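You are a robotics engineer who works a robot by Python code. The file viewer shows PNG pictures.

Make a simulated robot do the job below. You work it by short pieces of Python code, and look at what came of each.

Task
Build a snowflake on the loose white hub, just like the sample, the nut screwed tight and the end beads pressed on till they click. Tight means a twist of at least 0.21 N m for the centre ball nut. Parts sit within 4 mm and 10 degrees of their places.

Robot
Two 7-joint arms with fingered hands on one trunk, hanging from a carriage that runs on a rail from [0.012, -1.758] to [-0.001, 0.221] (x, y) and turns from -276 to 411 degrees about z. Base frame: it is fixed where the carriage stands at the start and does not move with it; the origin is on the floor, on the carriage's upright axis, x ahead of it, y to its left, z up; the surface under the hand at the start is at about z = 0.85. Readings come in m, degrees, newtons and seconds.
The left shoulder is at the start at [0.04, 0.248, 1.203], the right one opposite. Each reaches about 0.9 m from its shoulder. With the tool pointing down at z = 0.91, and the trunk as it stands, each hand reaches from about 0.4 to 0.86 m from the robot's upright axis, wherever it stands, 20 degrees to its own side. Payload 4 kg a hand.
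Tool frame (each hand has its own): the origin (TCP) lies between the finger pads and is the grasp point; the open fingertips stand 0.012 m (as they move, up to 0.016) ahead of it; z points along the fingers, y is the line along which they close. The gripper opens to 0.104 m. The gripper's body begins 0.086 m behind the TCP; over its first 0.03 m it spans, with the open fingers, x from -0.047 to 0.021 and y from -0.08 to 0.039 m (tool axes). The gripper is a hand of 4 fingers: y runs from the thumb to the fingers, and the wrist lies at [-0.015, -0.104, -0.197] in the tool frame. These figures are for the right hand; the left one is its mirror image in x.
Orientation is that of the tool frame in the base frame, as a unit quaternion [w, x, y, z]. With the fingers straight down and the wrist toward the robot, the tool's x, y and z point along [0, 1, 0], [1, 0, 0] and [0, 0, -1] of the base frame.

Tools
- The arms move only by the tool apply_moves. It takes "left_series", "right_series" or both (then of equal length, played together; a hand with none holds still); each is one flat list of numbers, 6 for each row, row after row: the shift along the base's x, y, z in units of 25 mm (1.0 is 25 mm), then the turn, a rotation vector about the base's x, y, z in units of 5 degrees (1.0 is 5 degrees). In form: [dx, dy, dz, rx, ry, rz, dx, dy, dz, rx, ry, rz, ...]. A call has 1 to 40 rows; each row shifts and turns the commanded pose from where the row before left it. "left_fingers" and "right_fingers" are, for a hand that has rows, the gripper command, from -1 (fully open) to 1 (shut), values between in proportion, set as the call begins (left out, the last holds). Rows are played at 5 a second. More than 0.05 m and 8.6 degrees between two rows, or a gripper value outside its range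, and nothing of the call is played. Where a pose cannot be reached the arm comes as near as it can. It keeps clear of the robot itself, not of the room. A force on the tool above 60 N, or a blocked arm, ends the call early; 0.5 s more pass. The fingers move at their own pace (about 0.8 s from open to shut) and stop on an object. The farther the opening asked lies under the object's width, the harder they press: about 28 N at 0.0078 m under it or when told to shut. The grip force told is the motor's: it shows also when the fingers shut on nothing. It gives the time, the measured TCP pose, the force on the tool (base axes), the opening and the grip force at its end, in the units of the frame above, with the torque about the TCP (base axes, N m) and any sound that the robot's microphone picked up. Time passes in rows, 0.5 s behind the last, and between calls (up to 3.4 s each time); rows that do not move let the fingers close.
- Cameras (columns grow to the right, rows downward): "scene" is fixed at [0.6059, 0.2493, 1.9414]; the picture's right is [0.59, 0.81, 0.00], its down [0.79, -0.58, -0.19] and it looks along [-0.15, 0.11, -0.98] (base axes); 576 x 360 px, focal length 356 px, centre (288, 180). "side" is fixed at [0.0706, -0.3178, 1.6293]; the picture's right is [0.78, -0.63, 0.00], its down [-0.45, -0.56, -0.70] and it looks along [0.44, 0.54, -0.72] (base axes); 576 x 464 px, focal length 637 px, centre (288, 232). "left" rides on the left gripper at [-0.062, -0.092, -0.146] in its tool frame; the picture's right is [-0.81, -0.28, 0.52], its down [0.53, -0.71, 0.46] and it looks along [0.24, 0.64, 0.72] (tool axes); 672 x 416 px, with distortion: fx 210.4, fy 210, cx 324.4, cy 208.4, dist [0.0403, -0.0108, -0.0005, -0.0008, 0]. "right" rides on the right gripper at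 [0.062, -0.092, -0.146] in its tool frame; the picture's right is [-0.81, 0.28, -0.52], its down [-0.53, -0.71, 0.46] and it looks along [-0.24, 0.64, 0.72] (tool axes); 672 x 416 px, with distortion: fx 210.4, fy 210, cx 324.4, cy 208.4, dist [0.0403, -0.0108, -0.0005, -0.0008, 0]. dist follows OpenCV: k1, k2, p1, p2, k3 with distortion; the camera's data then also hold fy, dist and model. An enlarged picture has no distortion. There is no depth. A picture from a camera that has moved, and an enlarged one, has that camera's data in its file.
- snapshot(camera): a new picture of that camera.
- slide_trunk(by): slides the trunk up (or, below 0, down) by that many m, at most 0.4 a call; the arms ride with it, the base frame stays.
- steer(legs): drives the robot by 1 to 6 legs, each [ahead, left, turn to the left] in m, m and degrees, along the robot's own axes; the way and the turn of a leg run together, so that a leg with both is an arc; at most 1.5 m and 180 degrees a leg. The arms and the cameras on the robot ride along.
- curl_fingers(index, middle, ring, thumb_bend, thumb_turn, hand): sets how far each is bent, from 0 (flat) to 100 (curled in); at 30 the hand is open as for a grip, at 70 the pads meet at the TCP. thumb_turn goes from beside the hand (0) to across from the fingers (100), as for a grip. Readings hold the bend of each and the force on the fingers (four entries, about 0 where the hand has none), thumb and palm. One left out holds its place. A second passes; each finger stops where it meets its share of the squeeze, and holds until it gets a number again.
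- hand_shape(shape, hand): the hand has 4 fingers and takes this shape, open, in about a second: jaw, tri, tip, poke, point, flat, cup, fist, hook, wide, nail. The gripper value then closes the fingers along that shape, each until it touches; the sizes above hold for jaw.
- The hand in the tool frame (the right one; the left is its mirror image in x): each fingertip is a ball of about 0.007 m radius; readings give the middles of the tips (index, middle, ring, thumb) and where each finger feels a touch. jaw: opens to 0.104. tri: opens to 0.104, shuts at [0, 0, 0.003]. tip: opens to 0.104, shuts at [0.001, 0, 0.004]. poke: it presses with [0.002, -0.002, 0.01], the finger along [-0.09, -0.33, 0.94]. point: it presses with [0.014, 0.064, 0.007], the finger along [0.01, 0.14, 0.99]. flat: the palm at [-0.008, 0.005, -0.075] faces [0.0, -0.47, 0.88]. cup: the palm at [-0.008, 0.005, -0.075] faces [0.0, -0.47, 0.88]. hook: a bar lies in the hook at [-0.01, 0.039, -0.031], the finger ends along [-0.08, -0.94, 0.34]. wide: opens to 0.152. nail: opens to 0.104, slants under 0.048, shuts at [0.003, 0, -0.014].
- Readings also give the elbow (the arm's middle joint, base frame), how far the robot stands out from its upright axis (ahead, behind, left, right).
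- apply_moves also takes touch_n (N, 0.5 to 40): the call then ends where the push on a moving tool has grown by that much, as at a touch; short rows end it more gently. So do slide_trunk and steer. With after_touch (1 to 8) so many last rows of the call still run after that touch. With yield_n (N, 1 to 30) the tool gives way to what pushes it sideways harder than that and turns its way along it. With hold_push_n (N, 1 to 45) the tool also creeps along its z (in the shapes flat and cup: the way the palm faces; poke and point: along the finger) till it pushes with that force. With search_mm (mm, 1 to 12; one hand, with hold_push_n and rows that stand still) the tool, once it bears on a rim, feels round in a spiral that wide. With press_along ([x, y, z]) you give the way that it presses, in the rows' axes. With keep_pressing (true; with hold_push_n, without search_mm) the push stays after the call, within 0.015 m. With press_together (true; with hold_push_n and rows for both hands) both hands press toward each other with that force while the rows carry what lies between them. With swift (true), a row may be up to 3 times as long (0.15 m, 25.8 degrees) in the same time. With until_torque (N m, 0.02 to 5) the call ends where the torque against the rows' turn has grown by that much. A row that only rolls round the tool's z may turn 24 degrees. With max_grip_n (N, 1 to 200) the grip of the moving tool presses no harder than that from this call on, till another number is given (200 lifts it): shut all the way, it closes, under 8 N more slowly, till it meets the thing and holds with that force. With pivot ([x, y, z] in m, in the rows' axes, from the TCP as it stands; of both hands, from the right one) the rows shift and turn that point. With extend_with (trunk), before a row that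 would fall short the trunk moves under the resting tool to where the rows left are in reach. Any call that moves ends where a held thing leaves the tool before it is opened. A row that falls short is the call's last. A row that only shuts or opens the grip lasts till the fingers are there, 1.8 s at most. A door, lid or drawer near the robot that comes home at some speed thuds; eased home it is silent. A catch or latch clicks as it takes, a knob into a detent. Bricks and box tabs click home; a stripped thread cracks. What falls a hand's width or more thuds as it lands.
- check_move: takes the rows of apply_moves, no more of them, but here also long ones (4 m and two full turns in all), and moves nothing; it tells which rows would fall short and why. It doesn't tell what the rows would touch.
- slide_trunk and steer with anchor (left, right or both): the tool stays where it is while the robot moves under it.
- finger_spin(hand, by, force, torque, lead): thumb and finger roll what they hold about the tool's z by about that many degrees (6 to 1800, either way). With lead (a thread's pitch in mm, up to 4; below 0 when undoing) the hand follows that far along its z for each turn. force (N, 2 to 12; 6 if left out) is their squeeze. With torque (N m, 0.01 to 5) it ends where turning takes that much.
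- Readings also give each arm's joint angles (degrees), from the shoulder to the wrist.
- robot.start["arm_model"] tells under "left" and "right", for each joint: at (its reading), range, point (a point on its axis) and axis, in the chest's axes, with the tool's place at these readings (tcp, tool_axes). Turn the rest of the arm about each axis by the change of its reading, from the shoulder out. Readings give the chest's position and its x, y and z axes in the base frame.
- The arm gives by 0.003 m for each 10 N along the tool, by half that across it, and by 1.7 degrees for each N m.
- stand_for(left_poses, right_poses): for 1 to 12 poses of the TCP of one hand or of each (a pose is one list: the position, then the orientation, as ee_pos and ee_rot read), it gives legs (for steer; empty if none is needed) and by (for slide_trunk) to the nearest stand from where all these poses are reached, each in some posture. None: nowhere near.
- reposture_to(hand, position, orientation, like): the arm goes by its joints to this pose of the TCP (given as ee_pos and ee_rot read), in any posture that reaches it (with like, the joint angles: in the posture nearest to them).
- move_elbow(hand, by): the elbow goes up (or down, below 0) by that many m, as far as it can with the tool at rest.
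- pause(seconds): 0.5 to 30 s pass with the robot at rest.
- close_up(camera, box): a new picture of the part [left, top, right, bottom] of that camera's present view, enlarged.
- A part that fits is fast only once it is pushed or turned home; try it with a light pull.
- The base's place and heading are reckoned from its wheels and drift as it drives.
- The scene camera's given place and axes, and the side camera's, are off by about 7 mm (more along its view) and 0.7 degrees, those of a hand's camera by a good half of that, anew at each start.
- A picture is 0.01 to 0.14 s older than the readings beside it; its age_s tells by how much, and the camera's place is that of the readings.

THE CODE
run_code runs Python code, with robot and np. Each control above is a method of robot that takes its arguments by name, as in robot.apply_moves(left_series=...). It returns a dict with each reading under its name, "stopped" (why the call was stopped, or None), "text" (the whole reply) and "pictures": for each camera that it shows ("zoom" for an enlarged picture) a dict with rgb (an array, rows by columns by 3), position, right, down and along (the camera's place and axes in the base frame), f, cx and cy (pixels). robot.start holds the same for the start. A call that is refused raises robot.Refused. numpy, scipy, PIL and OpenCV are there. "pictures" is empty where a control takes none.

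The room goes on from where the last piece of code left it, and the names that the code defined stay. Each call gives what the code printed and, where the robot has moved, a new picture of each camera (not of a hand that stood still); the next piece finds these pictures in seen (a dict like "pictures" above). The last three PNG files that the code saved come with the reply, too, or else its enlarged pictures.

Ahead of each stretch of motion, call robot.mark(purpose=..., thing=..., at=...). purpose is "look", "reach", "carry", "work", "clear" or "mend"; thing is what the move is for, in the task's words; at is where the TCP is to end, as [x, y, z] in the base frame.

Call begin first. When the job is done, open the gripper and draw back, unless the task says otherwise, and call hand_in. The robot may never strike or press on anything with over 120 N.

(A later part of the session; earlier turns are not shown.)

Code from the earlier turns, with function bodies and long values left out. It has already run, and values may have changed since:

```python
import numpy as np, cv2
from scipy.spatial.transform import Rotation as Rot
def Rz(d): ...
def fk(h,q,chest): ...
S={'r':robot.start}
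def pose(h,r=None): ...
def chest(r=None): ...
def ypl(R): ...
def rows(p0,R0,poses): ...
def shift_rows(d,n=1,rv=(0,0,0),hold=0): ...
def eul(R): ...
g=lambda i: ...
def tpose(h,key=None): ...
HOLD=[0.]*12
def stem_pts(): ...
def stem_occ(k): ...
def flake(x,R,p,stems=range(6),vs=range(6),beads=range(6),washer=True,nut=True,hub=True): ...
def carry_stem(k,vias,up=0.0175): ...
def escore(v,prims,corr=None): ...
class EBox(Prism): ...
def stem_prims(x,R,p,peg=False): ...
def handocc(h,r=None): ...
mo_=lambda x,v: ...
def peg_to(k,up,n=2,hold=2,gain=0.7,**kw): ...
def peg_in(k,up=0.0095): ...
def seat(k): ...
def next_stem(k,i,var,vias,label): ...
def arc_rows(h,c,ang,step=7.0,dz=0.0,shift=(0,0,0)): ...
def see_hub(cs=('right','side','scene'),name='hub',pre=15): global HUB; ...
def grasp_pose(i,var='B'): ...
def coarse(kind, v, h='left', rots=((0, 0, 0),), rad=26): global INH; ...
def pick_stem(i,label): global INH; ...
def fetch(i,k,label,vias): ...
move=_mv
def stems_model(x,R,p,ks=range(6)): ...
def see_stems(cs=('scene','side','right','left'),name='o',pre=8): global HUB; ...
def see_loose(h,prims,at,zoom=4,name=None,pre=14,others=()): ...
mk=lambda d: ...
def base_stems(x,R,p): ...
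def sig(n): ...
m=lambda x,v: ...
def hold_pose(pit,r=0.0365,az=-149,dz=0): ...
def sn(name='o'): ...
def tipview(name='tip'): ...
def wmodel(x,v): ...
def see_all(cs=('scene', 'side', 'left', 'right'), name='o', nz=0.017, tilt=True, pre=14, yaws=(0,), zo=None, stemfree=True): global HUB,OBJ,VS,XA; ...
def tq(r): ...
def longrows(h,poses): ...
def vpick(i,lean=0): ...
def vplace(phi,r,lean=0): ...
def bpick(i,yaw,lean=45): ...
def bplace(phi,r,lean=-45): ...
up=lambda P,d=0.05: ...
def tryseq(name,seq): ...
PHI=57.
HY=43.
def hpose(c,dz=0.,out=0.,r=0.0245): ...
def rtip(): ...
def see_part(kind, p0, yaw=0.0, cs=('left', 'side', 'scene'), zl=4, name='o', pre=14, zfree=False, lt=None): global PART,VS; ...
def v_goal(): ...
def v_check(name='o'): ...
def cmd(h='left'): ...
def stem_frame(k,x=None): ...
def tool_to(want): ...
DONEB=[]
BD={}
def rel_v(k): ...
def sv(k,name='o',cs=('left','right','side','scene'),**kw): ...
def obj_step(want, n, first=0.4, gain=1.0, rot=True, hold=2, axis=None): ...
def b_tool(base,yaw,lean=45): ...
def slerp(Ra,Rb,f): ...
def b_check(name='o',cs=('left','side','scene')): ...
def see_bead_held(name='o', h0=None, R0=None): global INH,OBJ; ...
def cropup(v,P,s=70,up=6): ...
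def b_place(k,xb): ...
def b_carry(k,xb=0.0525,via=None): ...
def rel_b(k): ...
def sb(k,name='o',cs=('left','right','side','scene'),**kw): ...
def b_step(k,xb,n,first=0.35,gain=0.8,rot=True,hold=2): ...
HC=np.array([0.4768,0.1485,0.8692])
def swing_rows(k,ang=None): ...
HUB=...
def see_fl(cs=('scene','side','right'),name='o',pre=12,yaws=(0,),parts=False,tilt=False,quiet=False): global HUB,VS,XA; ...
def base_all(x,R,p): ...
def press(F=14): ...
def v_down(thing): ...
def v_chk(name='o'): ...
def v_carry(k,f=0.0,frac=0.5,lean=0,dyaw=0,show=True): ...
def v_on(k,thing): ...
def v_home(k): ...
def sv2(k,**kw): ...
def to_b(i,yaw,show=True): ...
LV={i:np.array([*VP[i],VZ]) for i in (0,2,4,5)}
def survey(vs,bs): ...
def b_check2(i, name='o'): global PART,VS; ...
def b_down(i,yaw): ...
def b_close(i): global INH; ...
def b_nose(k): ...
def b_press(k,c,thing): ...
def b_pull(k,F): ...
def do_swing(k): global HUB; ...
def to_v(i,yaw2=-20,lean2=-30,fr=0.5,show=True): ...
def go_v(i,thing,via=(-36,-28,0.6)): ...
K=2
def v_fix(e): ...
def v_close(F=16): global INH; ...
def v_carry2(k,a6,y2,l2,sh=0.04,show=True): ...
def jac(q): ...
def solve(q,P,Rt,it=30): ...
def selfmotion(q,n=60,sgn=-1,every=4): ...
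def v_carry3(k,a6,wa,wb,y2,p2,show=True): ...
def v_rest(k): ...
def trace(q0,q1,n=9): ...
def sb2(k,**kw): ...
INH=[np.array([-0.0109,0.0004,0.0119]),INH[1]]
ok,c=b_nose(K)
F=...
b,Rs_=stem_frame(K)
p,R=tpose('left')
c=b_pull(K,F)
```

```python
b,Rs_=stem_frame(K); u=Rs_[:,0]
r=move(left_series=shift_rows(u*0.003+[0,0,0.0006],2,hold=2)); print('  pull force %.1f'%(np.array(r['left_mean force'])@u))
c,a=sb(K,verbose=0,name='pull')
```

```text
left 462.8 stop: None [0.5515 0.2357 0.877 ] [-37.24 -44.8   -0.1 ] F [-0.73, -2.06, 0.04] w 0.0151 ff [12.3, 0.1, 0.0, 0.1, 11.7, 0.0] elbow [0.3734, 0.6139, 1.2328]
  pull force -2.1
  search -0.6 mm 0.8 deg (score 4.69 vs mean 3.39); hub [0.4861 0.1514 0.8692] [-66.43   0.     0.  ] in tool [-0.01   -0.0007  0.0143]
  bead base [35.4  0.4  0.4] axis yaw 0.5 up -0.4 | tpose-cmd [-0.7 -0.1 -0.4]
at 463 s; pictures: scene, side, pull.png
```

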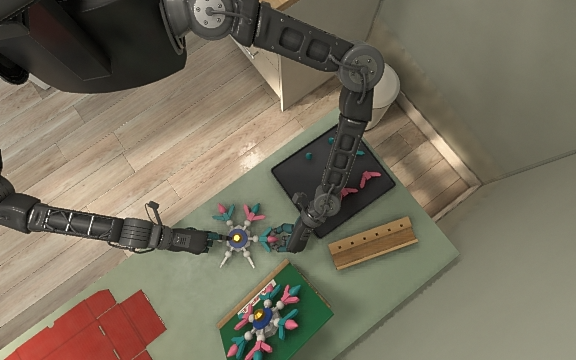

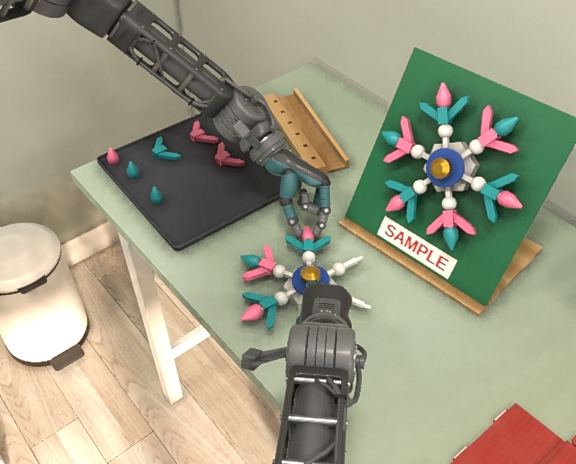

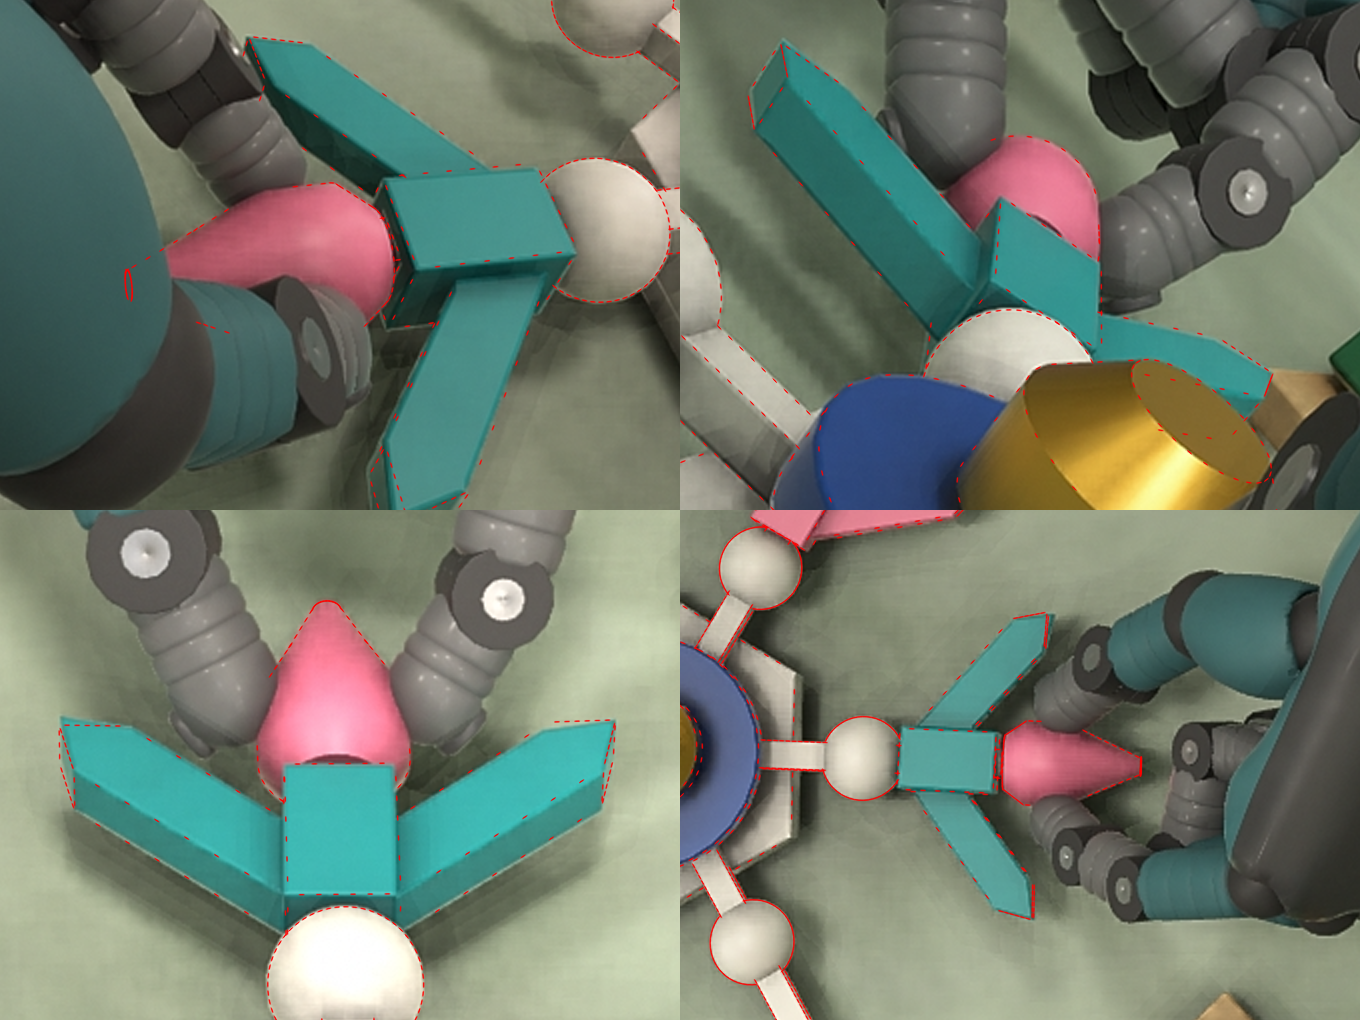

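```python
DONEB.append(K); BD[K]=0.0352
def swing_rows(k,ang=None):
    b,Rs_=stem_frame(k); u=Rs_[:,0]; hy=eul(HUB[1])[0]
    if ang is None: ang=(PHI-1-(hy+60*(k-1))+180)%360-180
    p,R=tpose('left'); d=HC-HUB[0]; d[2]=0.001
    first=-u*0.005
    n=int(np.ceil(abs(ang)/7.5+1.5)); sp=np.minimum(np.minimum((np.arange(n)+1)/2.5,(n-np.arange(n))/2.5),1); s=np.cumsum(sp)/sp.sum()
    slack=u*0.0015
    ps=[(p+first*f,R) for f in (0.3,0.7,1.0)]+[(HUB[0]+Rz(ang*t)@(p-slack-HUB[0])+(first+slack)*(1-t)+d*t,Rz(ang*t)@R) for t in s]
    sl=rows(p,R,ps)
    sr=shift_rows([0,0,0.015],3)+shift_rows(Rz(HY+180)@[0.003,0,0]+[0,0,0.006],1); sr+=[0.]*(len(sl)-len(sr))
    end=ps[-1][0]; print('swing',round(ang,1),len(sl)//6)
    return dict(left_series=sl+HOLD,right_series=sr+HOLD),ang,end
print(do_swing(K))
```

```text
swing 62.4 13
every row is in reach
left 467.2 stop: None [0.4349 0.247  0.8784] [ 25.55 -44.76   0.28] F [0.24, 0.69, 0.62] w 0.0124 ff [9.1, 0.0, 0.1, 0.0, 8.6, 0.0] elbow [0.12, 0.6408, 1.0952]
right 467.2 stop: None [0.4303 0.0743 0.8807] [ 43.25  -0.2  -12.85] F [-0.14, -0.07, 0.13] w 0.0964 ff [0.0, 0.1, 0.0, 0.1, 0.1, 0.0] elbow [0.0719, -0.2626, 1.1305]
[-33.1, 41.3, -22.2, 128.2, -34.2, -49.2, 130.1] [[-0.0001, 0.0105, 0.0061], None, None, [-0.0004, -0.01, 0.004]]
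True
at 467 s; pictures: scene, right, left, side
```

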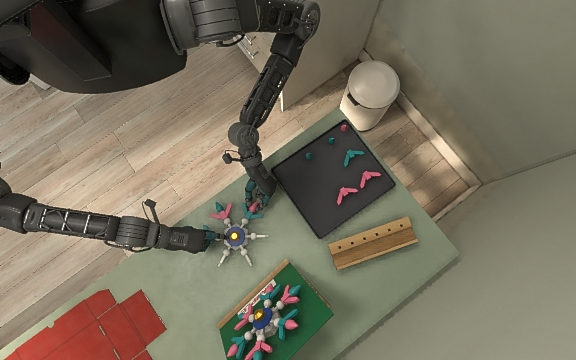

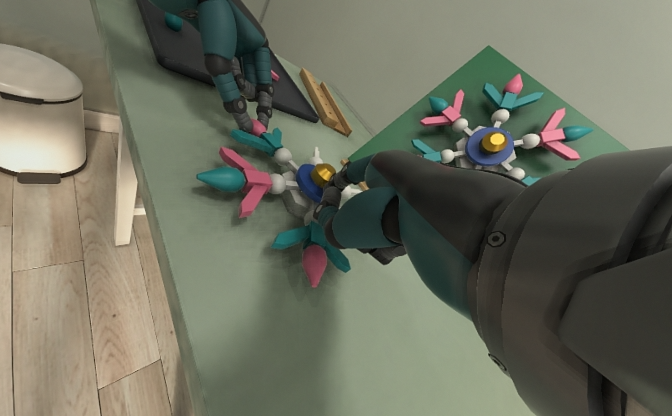

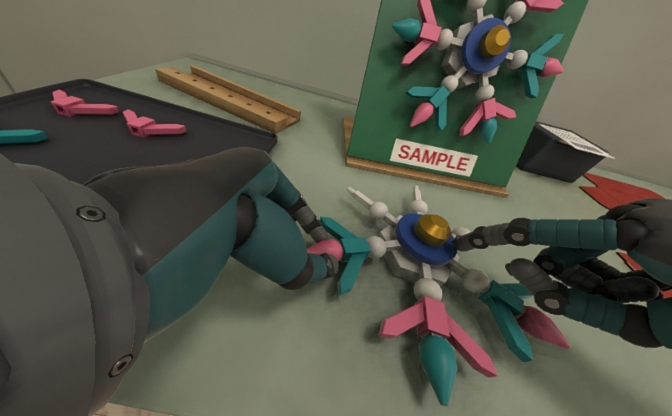

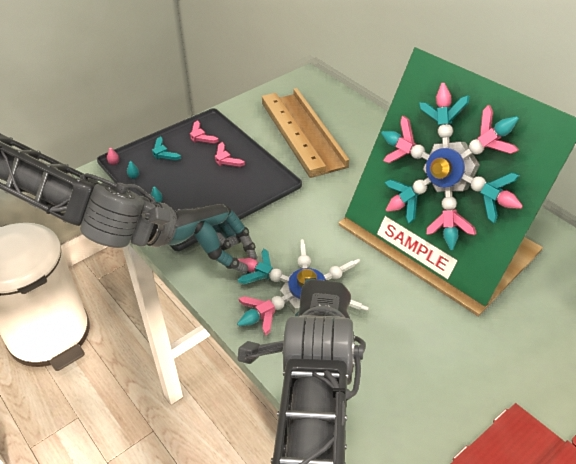

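```python
K=1
p,R=pose('right'); ft=np.array(S['r']['right_fingertips']); print(p+ft@R.T, rtip())
see_fl(parts=True,yaws=(0,),name='fl')
for k in DONEB:
    b,Rs_=stem_frame(k); print(k,b+Rs_[:,0]*0.05)
for via in ((-36,-28,0.6),(-20,-30,0.5),(-10,-25,0.5),(-30,-15,0.5)):
    to_v(2,*via)
print(ypl(vpick(2)[1]))
```

```text
holder tip r 0.0250 az -117.5 h 0.0277
[[0.465  0.1259 0.8946]
 [0.4231 0.0531 0.9353]
 [0.4308 0.0406 0.9395]
 [0.4351 0.1034 0.9134]] [0.4653 0.1263 0.8969]
  hub [0.477  0.1485 0.8692] [-5.7  0.   0. ] 
  yaw [-1.1  0.2 -1.9  0.5  1.   0.9] droop [-1.9 -0.2  0.7  0.6 -1.1 -1.9] lift [-0.5 -0.1 -0.1  0.1 -0.  -0.1]
  V {4: np.float64(22.0), 3: np.float64(21.6), 2: np.float64(21.7)} bead {4: np.float64(35.4), 3: np.float64(34.9), 2: np.float64(35.3)}
4 [0.4178 0.0638 0.8743]
3 [0.374  0.1581 0.872 ]
2 [0.4369 0.2438 0.8715]
V 2 -36 -28 0.6 15 every row is in reach
V 2 -20 -30 0.5 14 every row is in reach
V 2 -10 -25 0.5 14 every row is in reach
V 2 -30 -15 0.5 16 every row is in reach
[-40.86   0.     0.  ]
at 467 s; pictures: scene, side, fl.png
```

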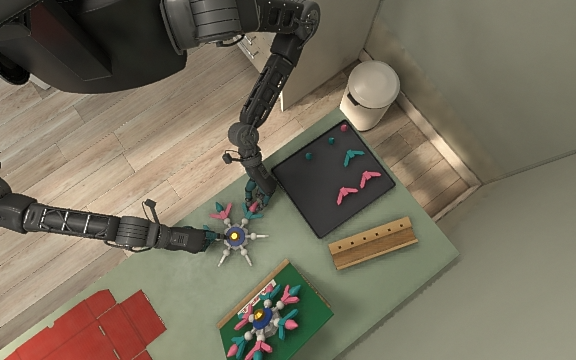

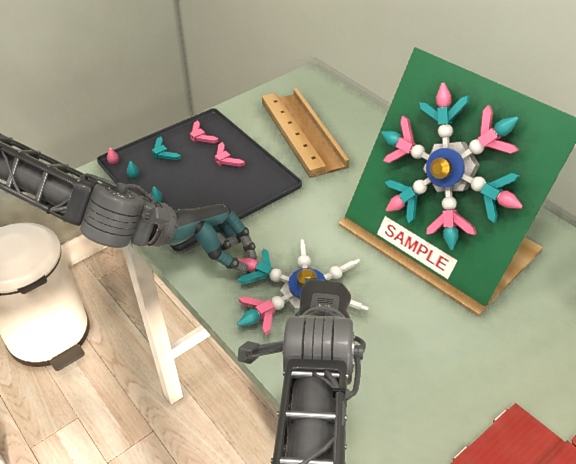

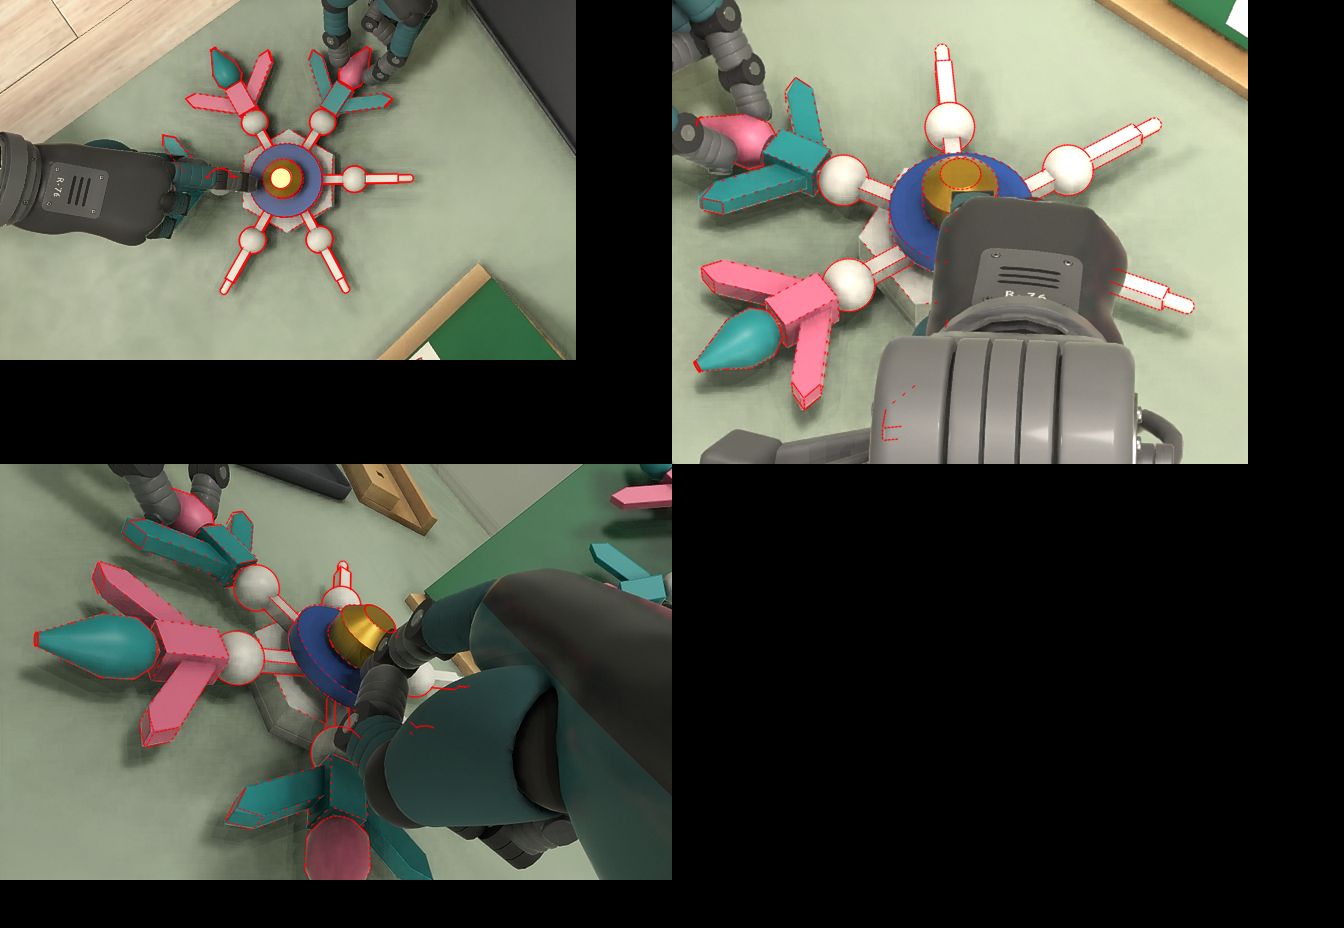

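```python
CH=chest()
def jtrace(sl,show=True):
    q=np.array(S['r']['left_joint angles'],float); p,R,pts,_=fk('left',q,CH); out=[]
    for a in np.array(sl).reshape(-1,6):
        p=p+a[:3]*0.025; R=Rot.from_rotvec(np.radians(a[3:]*5)).as_matrix()@R; q=solve(q,p,R); out.append(q.copy())
    out=np.array(out)
    if show: print('   j6',np.round(out[:,5]).astype(int),'\n   end',np.round(out[-1]).astype(int),'j4 max',round(out[:,3].max()),'j7',round(out[:,6].min()),round(out[:,6].max()))
    return out
for via in ((-36,-28,0.6),(-20,-30,0.5),(-10,-25,0.5),(0,-15,0.5),(-5,-20,0.5)):
    sl,pv,ok=to_v(2,*via); jtrace(sl)
```

```text
V 2 -36 -28 0.6 15 every row is in reach
   j6 [-49 -50 -49 -42 -34 -24 -14  -4   6  16  22  19  15  12  10] 
   end [-159   81  114  103  -53   10  134] j4 max 134 j7 116 134
V 2 -20 -30 0.5 14 every row is in reach
   j6 [-49 -50 -49 -42 -34 -24 -14  -4   4   5   6   7   7   7] 
   end [-192   75  140  103    5    7   83] j4 max 134 j7 83 133
V 2 -10 -25 0.5 14 every row is in reach
   j6 [-49 -50 -50 -45 -39 -31 -23 -17 -13 -10 -10 -12 -14 -15] 
   end [-123   82   83  103  111  -15  -34] j4 max 135 j7 -34 131
V 2 0 -15 0.5 14 every row is in reach
   j6 [-49 -50 -50 -50 -48 -45 -42 -39 -31 -25 -20 -16 -17 -18] 
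   end [-97  80  60 103 104 -18 -30] j4 max 136 j7 -30 130
V 2 -5 -20 0.5 14 every row is in reach
   j6 [-49 -50 -50 -48 -44 -38 -32 -28 -23 -18 -15 -14 -16 -17] 
   end [-107   81   69  103  107  -17  -31] j4 max 135 j7 -31 131
at 467 s; pictures: scene, side
```

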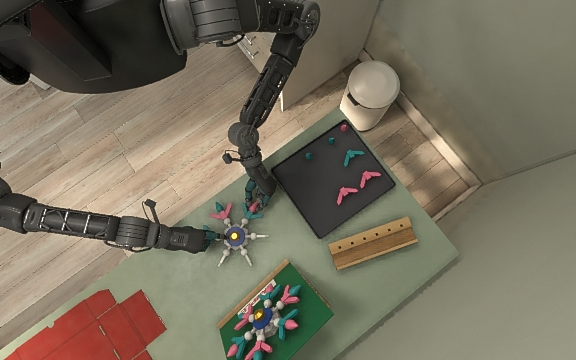

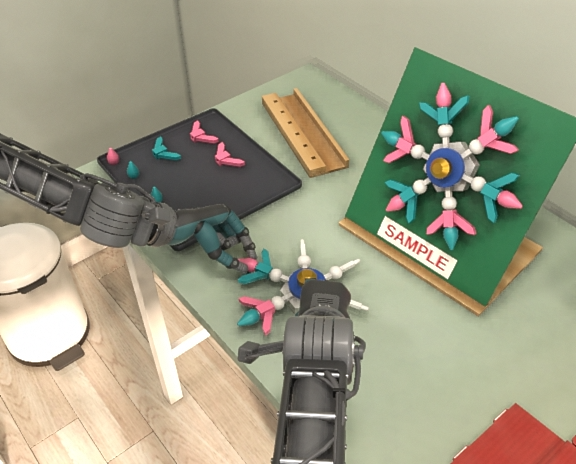

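```python
VI=2
print(go_v(VI,'pink V',via=(0,-15,0.5)))
```

```text
V 2 0 -15 0.5 14 every row is in reach
left 471.1 stop: None [0.5751 0.5212 0.903 ] [-41.07  -0.04  -0.36] F [-0.18, 0.0, -0.04] w 0.0224 ff [0.0, 0.1, 0.0, 0.0, 0.1, 0.1] elbow [0.2126, 0.7169, 1.2527]
[-59.2, 70.7, 32.8, 102.5, 90.6, -30.4, -26.7]
  hub [0.477  0.1478 0.8692] [-6.03  0.    0.  ] 
  yaw [-1.   0.3 -1.8  0.4  0.9  0.9] droop [-1.2 -0.6 -0.   0.3 -0.8 -0.8] lift [-0.7 -0.1  0.1  0.2 -0.1 -0.5]
  V {4: np.float64(21.9), 3: np.float64(21.6), 2: np.float64(21.7)} bead {4: np.float64(35.4), 3: np.float64(34.9), 2: np.float64(35.5)}
  holder tip r 0.0253 az -122.4 h 0.0273
right 473.0 stop: None [0.4333 0.0764 0.8683] [ 43.36   0.2  -14.67] F [-1.16, -1.31, 7.95] w 0.0001 ff [10.9, 0.0, 0.1, 0.0, 0.1, 0.1] elbow [0.0731, -0.2594, 1.1214]
[[0.0142, 0.0673, 0.0013], None, None, None]
 views: le:102/0.21 si:115/0.39 sc:113/0.35
  ox=562.20(0.15), oy=495.99(0.17), ao3=0.00(0.11)
  part [0.5622 0.496  0.8631] -1.36 tool err [-0.0011 -0.0007 -0.001 ]
tpose-cmd [-0.0001  0.0009 -0.0011]
True
at 473 s; pictures: scene, right, left, side, fl.png
```

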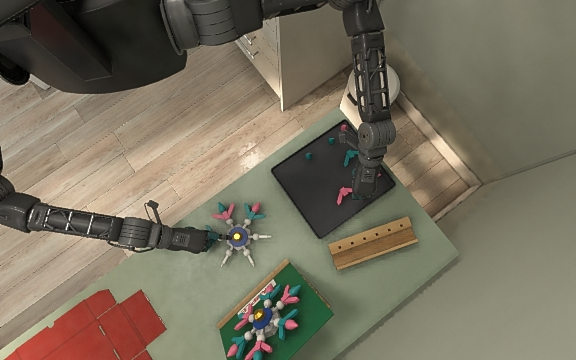

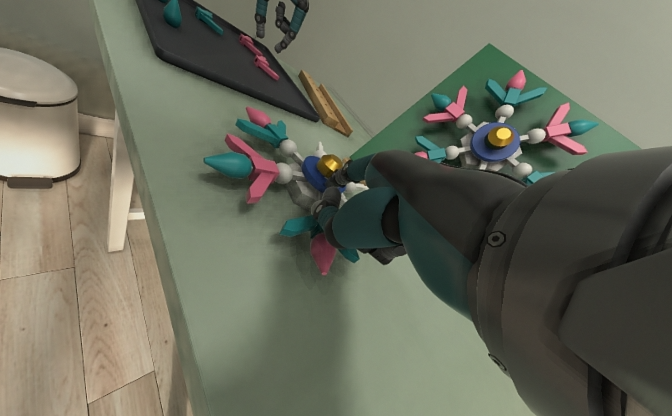

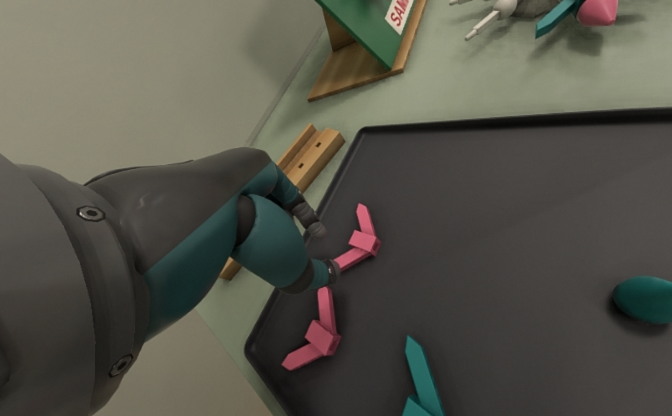

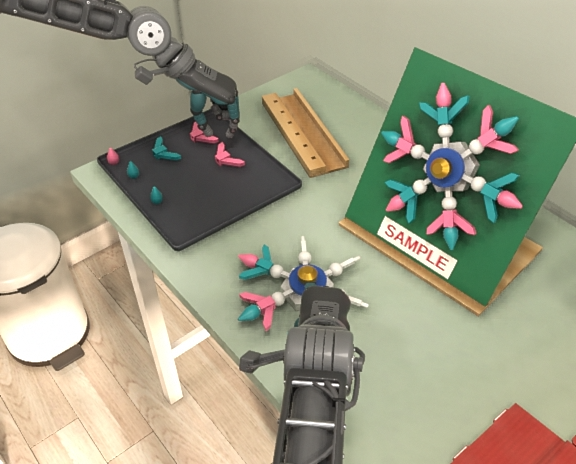

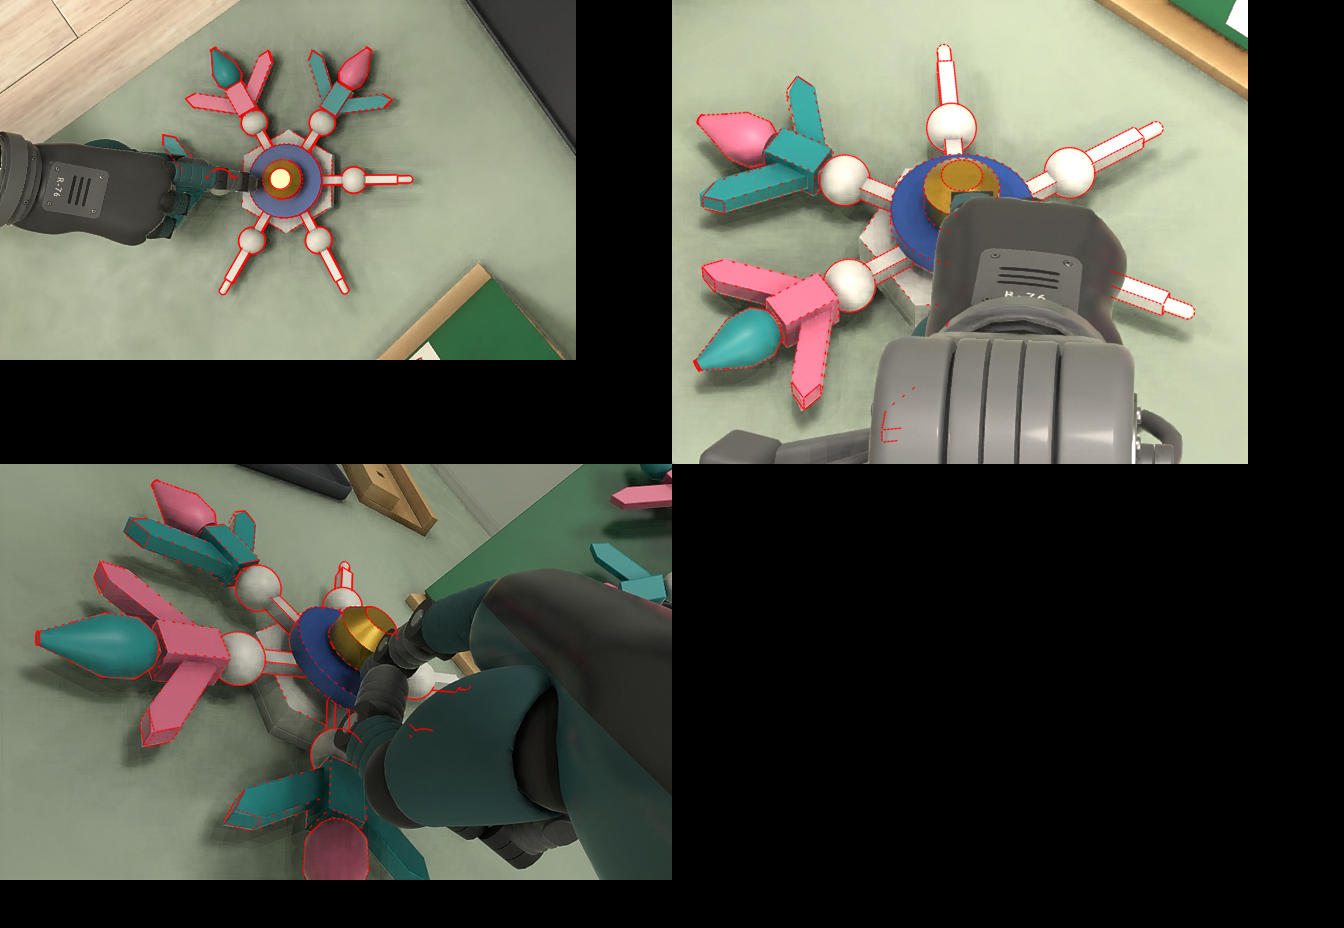

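```python
e=v_down('pink V'); print(S['r']['right_force'])
```

```text
left 475.6 stop: None [0.5769 0.5222 0.8683] [-41.07  -0.15  -0.06] F [-0.09, -0.03, 0.08] w 0.0224 ff [0.1, 0.0, 0.0, 0.0, 0.1, 0.1] elbow [0.215, 0.7096, 1.2268]
 views: le:116/0.28 si:116/0.44 sc:109/0.33
  ox=562.19(0.15), oy=496.02(0.17), ao3=-0.05(0.11)
  part [0.5622 0.496  0.8631] -1.41 tool err [-0.0005 -0.0009  0.001 ]
  wing point in tool [-2.6 -0.6  6.2] tpose-cmd [1.8 1.2 1.1]
[0.6, 1.6, 14.3]
at 476 s; pictures: scene, right, left, side, o.png
```

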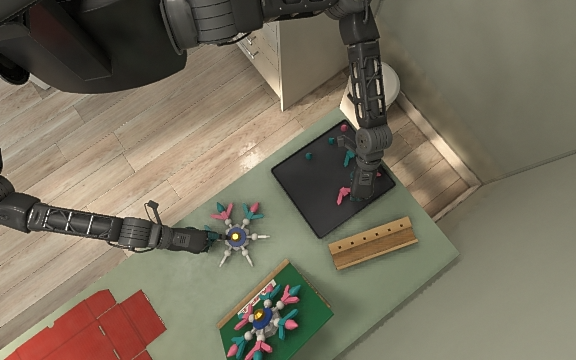

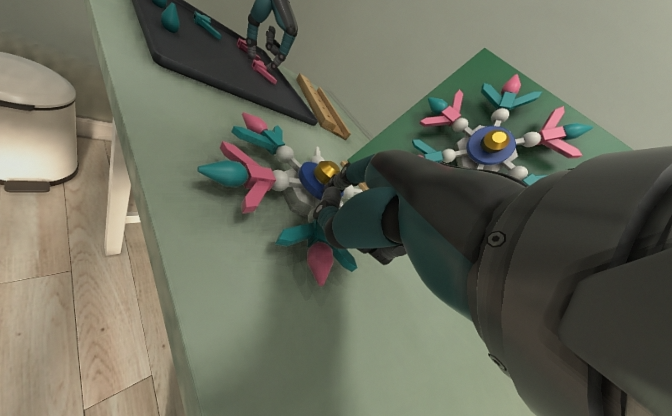

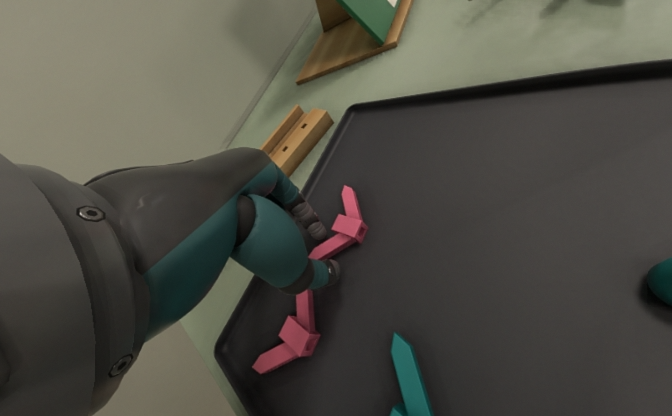

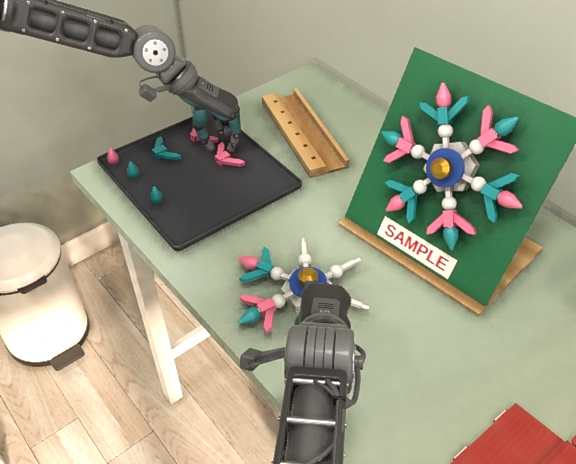

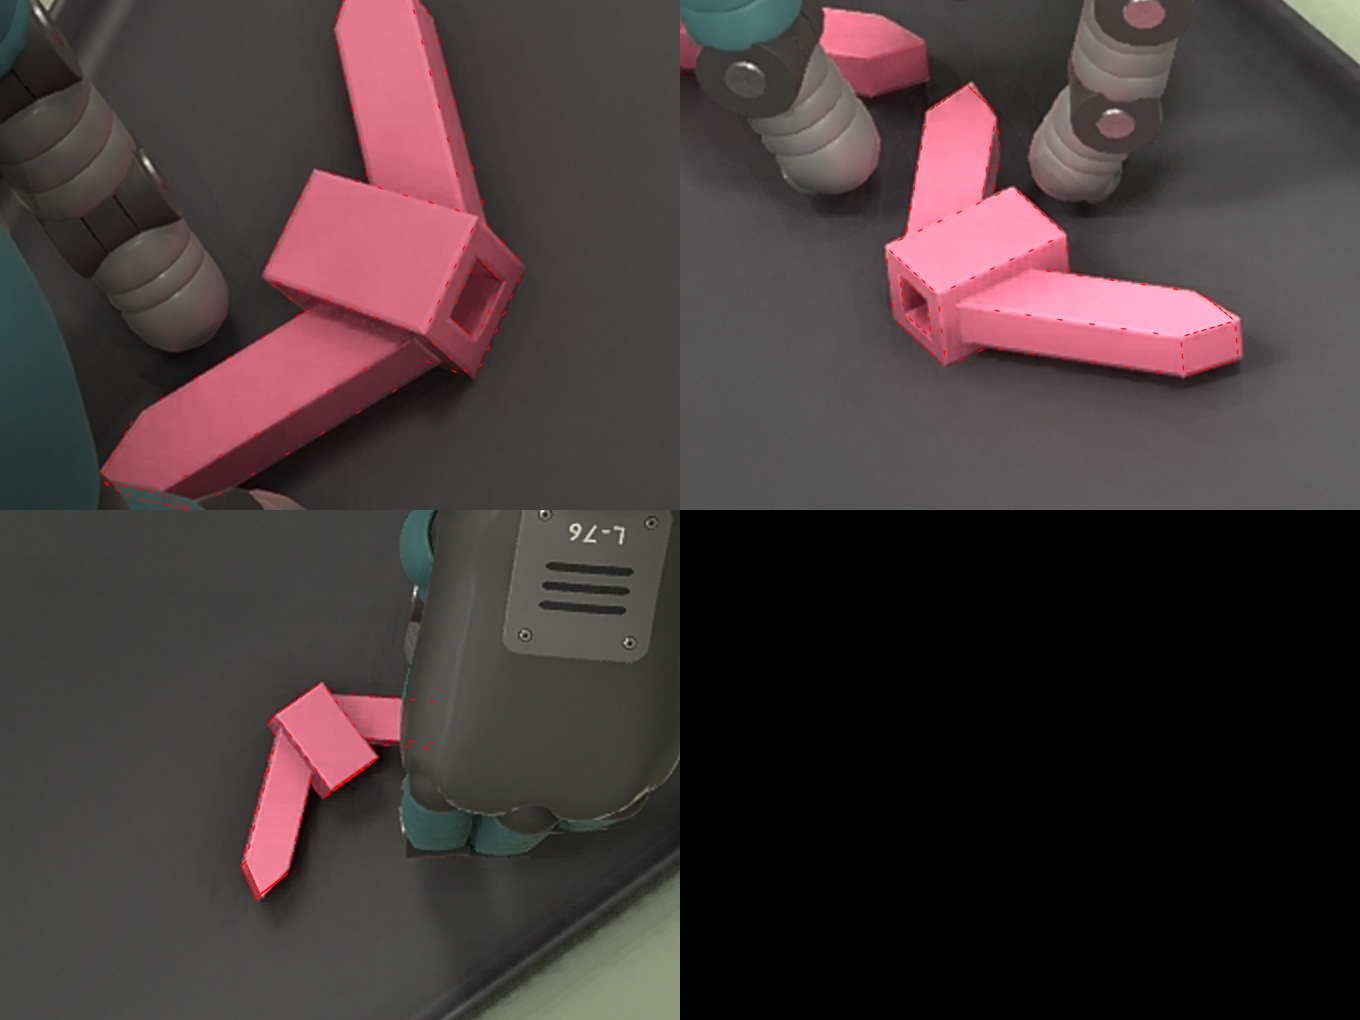

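```python
e=v_fix(e)
if abs(e[0])<0.004 and 0.0026<e[2]<0.0054:
    v_close(F=16); del LV[VI]
    see_fl(name=None)
    for f in (0.15,0.3): 
        sl,pw,ok=v_carry(K,f=f,frac=0.5); jtrace(sl)
```

```text
left 476.5 stop: None [0.5729 0.5208 0.8669] [-41.07  -0.15  -0.06] F [0.08, 0.17, 0.02] w 0.0224 ff [0.0, 0.0, 0.1, 0.0, 0.0, 0.0] elbow [0.2092, 0.707, 1.2282]
 views: le:106/0.28 si:115/0.4 sc:109/0.34
  ox=562.19(0.15), oy=495.93(0.17), ao3=0.14(0.11)
  part [0.5622 0.4959 0.8631] -1.27 tool err [-0.0012  0.0003 -0.0004]
  wing point in tool [0.5 2.8 3.4] tpose-cmd [-1.3  2.2 -0. ]
left 478.5 stop: None [0.573  0.5207 0.8669] [-41.07  -0.15  -0.06] F [0.08, 0.06, 0.04] w 0.0092 ff [13.7, 0.0, 0.1, 0.1, 13.6, 0.0] elbow [0.2092, 0.707, 1.2282]
[[-0.001, 0.004, 0.0032], None, None, [0.0002, -0.0069, 0.0016]]
  coarse [4.55 4.55 2.79] [-0.0259  0.0065  0.0039] [-3.35  0.88  0.26]
 views: le:94/0.28
  ox=560.58(0.28), oy=497.06(0.13), oz=863.62(0.45), ao1=0.37(0.32), ao2=0.10(0.33), ao3=0.09(0.15)
  held: in tool [-0.026   0.0062  0.0034] ypr [-3.26  1.    0.62]
  hub [0.4799 0.1503 0.8692] [-6.09  0.    0.  ] 
  yaw [-0.5  0.7 -1.3  1.1  1.   1.3] droop [-0.9 -0.5 -0.2 -0.2 -0.5 -0.5] lift [-0.5 -0.1 -0.   0.1  0.1 -0.2]
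0.15 0.5 0 0 14 every row is in reach
   j6 [-31 -34 -32 -32 -34 -40 -49 -57 -65 -72 -80 -85 -87 -88] 
   end [ -2  30 -23 116  -9 -88  71] j4 max 120 j7 -28 71
0.3 0.5 0 0 13 every row is in reach
   j6 [-31 -34 -32 -34 -40 -48 -56 -64 -72 -80 -85 -87 -88] 
   end [ -2  30 -23 116 -10 -88  70] j4 max 121 j7 -28 70
at 479 s; pictures: scene, right, left, side, held.png
```

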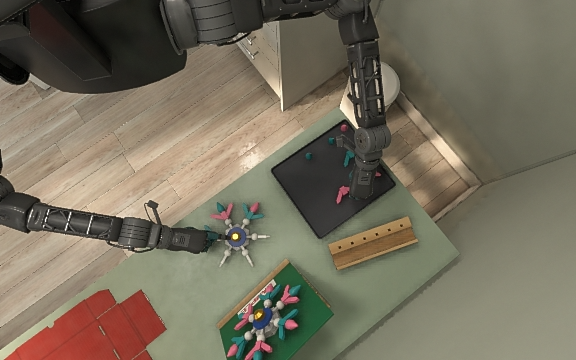

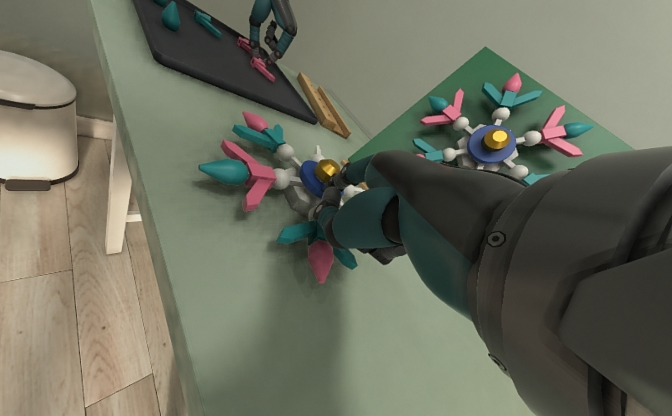

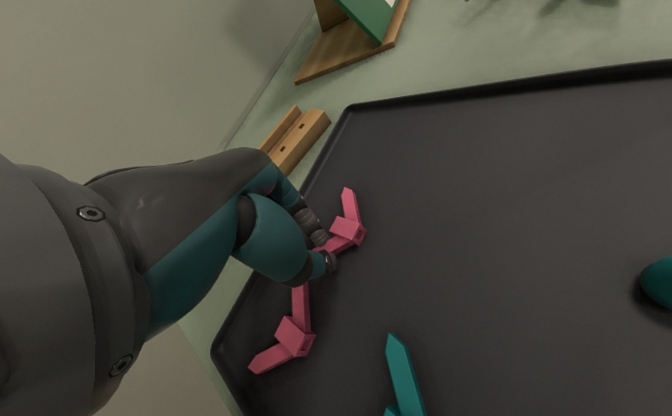

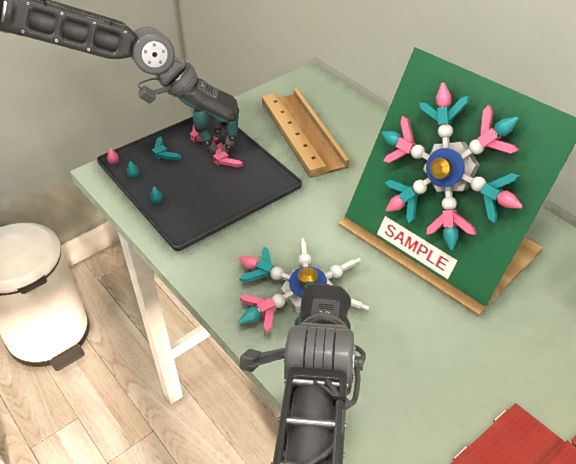

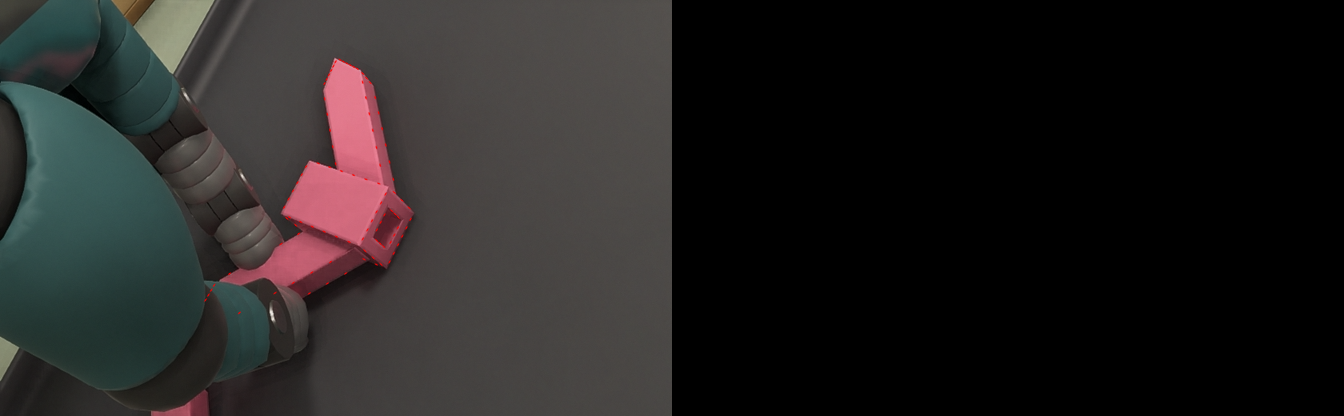

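```python
sl,pw,ok=v_carry(K,f=0.3,frac=0.5)
if ok:
    robot.mark(purpose='carry',thing='pink V',at=list(pw))
    r=move(left_series=sl+HOLD); print(r['left_joint angles'])
    c,f,e=sv2(K)
```

```text
0.3 0.5 0 0 13 every row is in reach
left 482.0 stop: None [0.5332 0.2685 0.8778] [17.09  0.29 -1.35] F [-0.16, 0.0, 0.0] w 0.0087 ff [13.7, 0.1, 0.0, 0.1, 13.7, 0.0] elbow [0.2012, 0.5209, 1.0223]
[-3.8, 25.2, -19.1, 116.2, -12.8, -87.9, 66.0]
  coarse [4.25 3.05 4.25] [-0.0236  0.0042  0.0038] [53.95 -0.45  0.24]
  search -1.2 mm 0.0 deg (score 4.27 vs mean 3.10); hub [0.4799 0.15   0.8692] [-6.18  0.    0.  ] in tool [-0.0239  0.0035  0.0026]
  V centre [62.2  4.2  0.8] mouth [50.2  4.3  0.7] ypr [-0.44 -0.06  0.7 ] | tpose-cmd [-1.  -0.4  0.1]
at 482 s; pictures: scene, right, left, side, o.png
```

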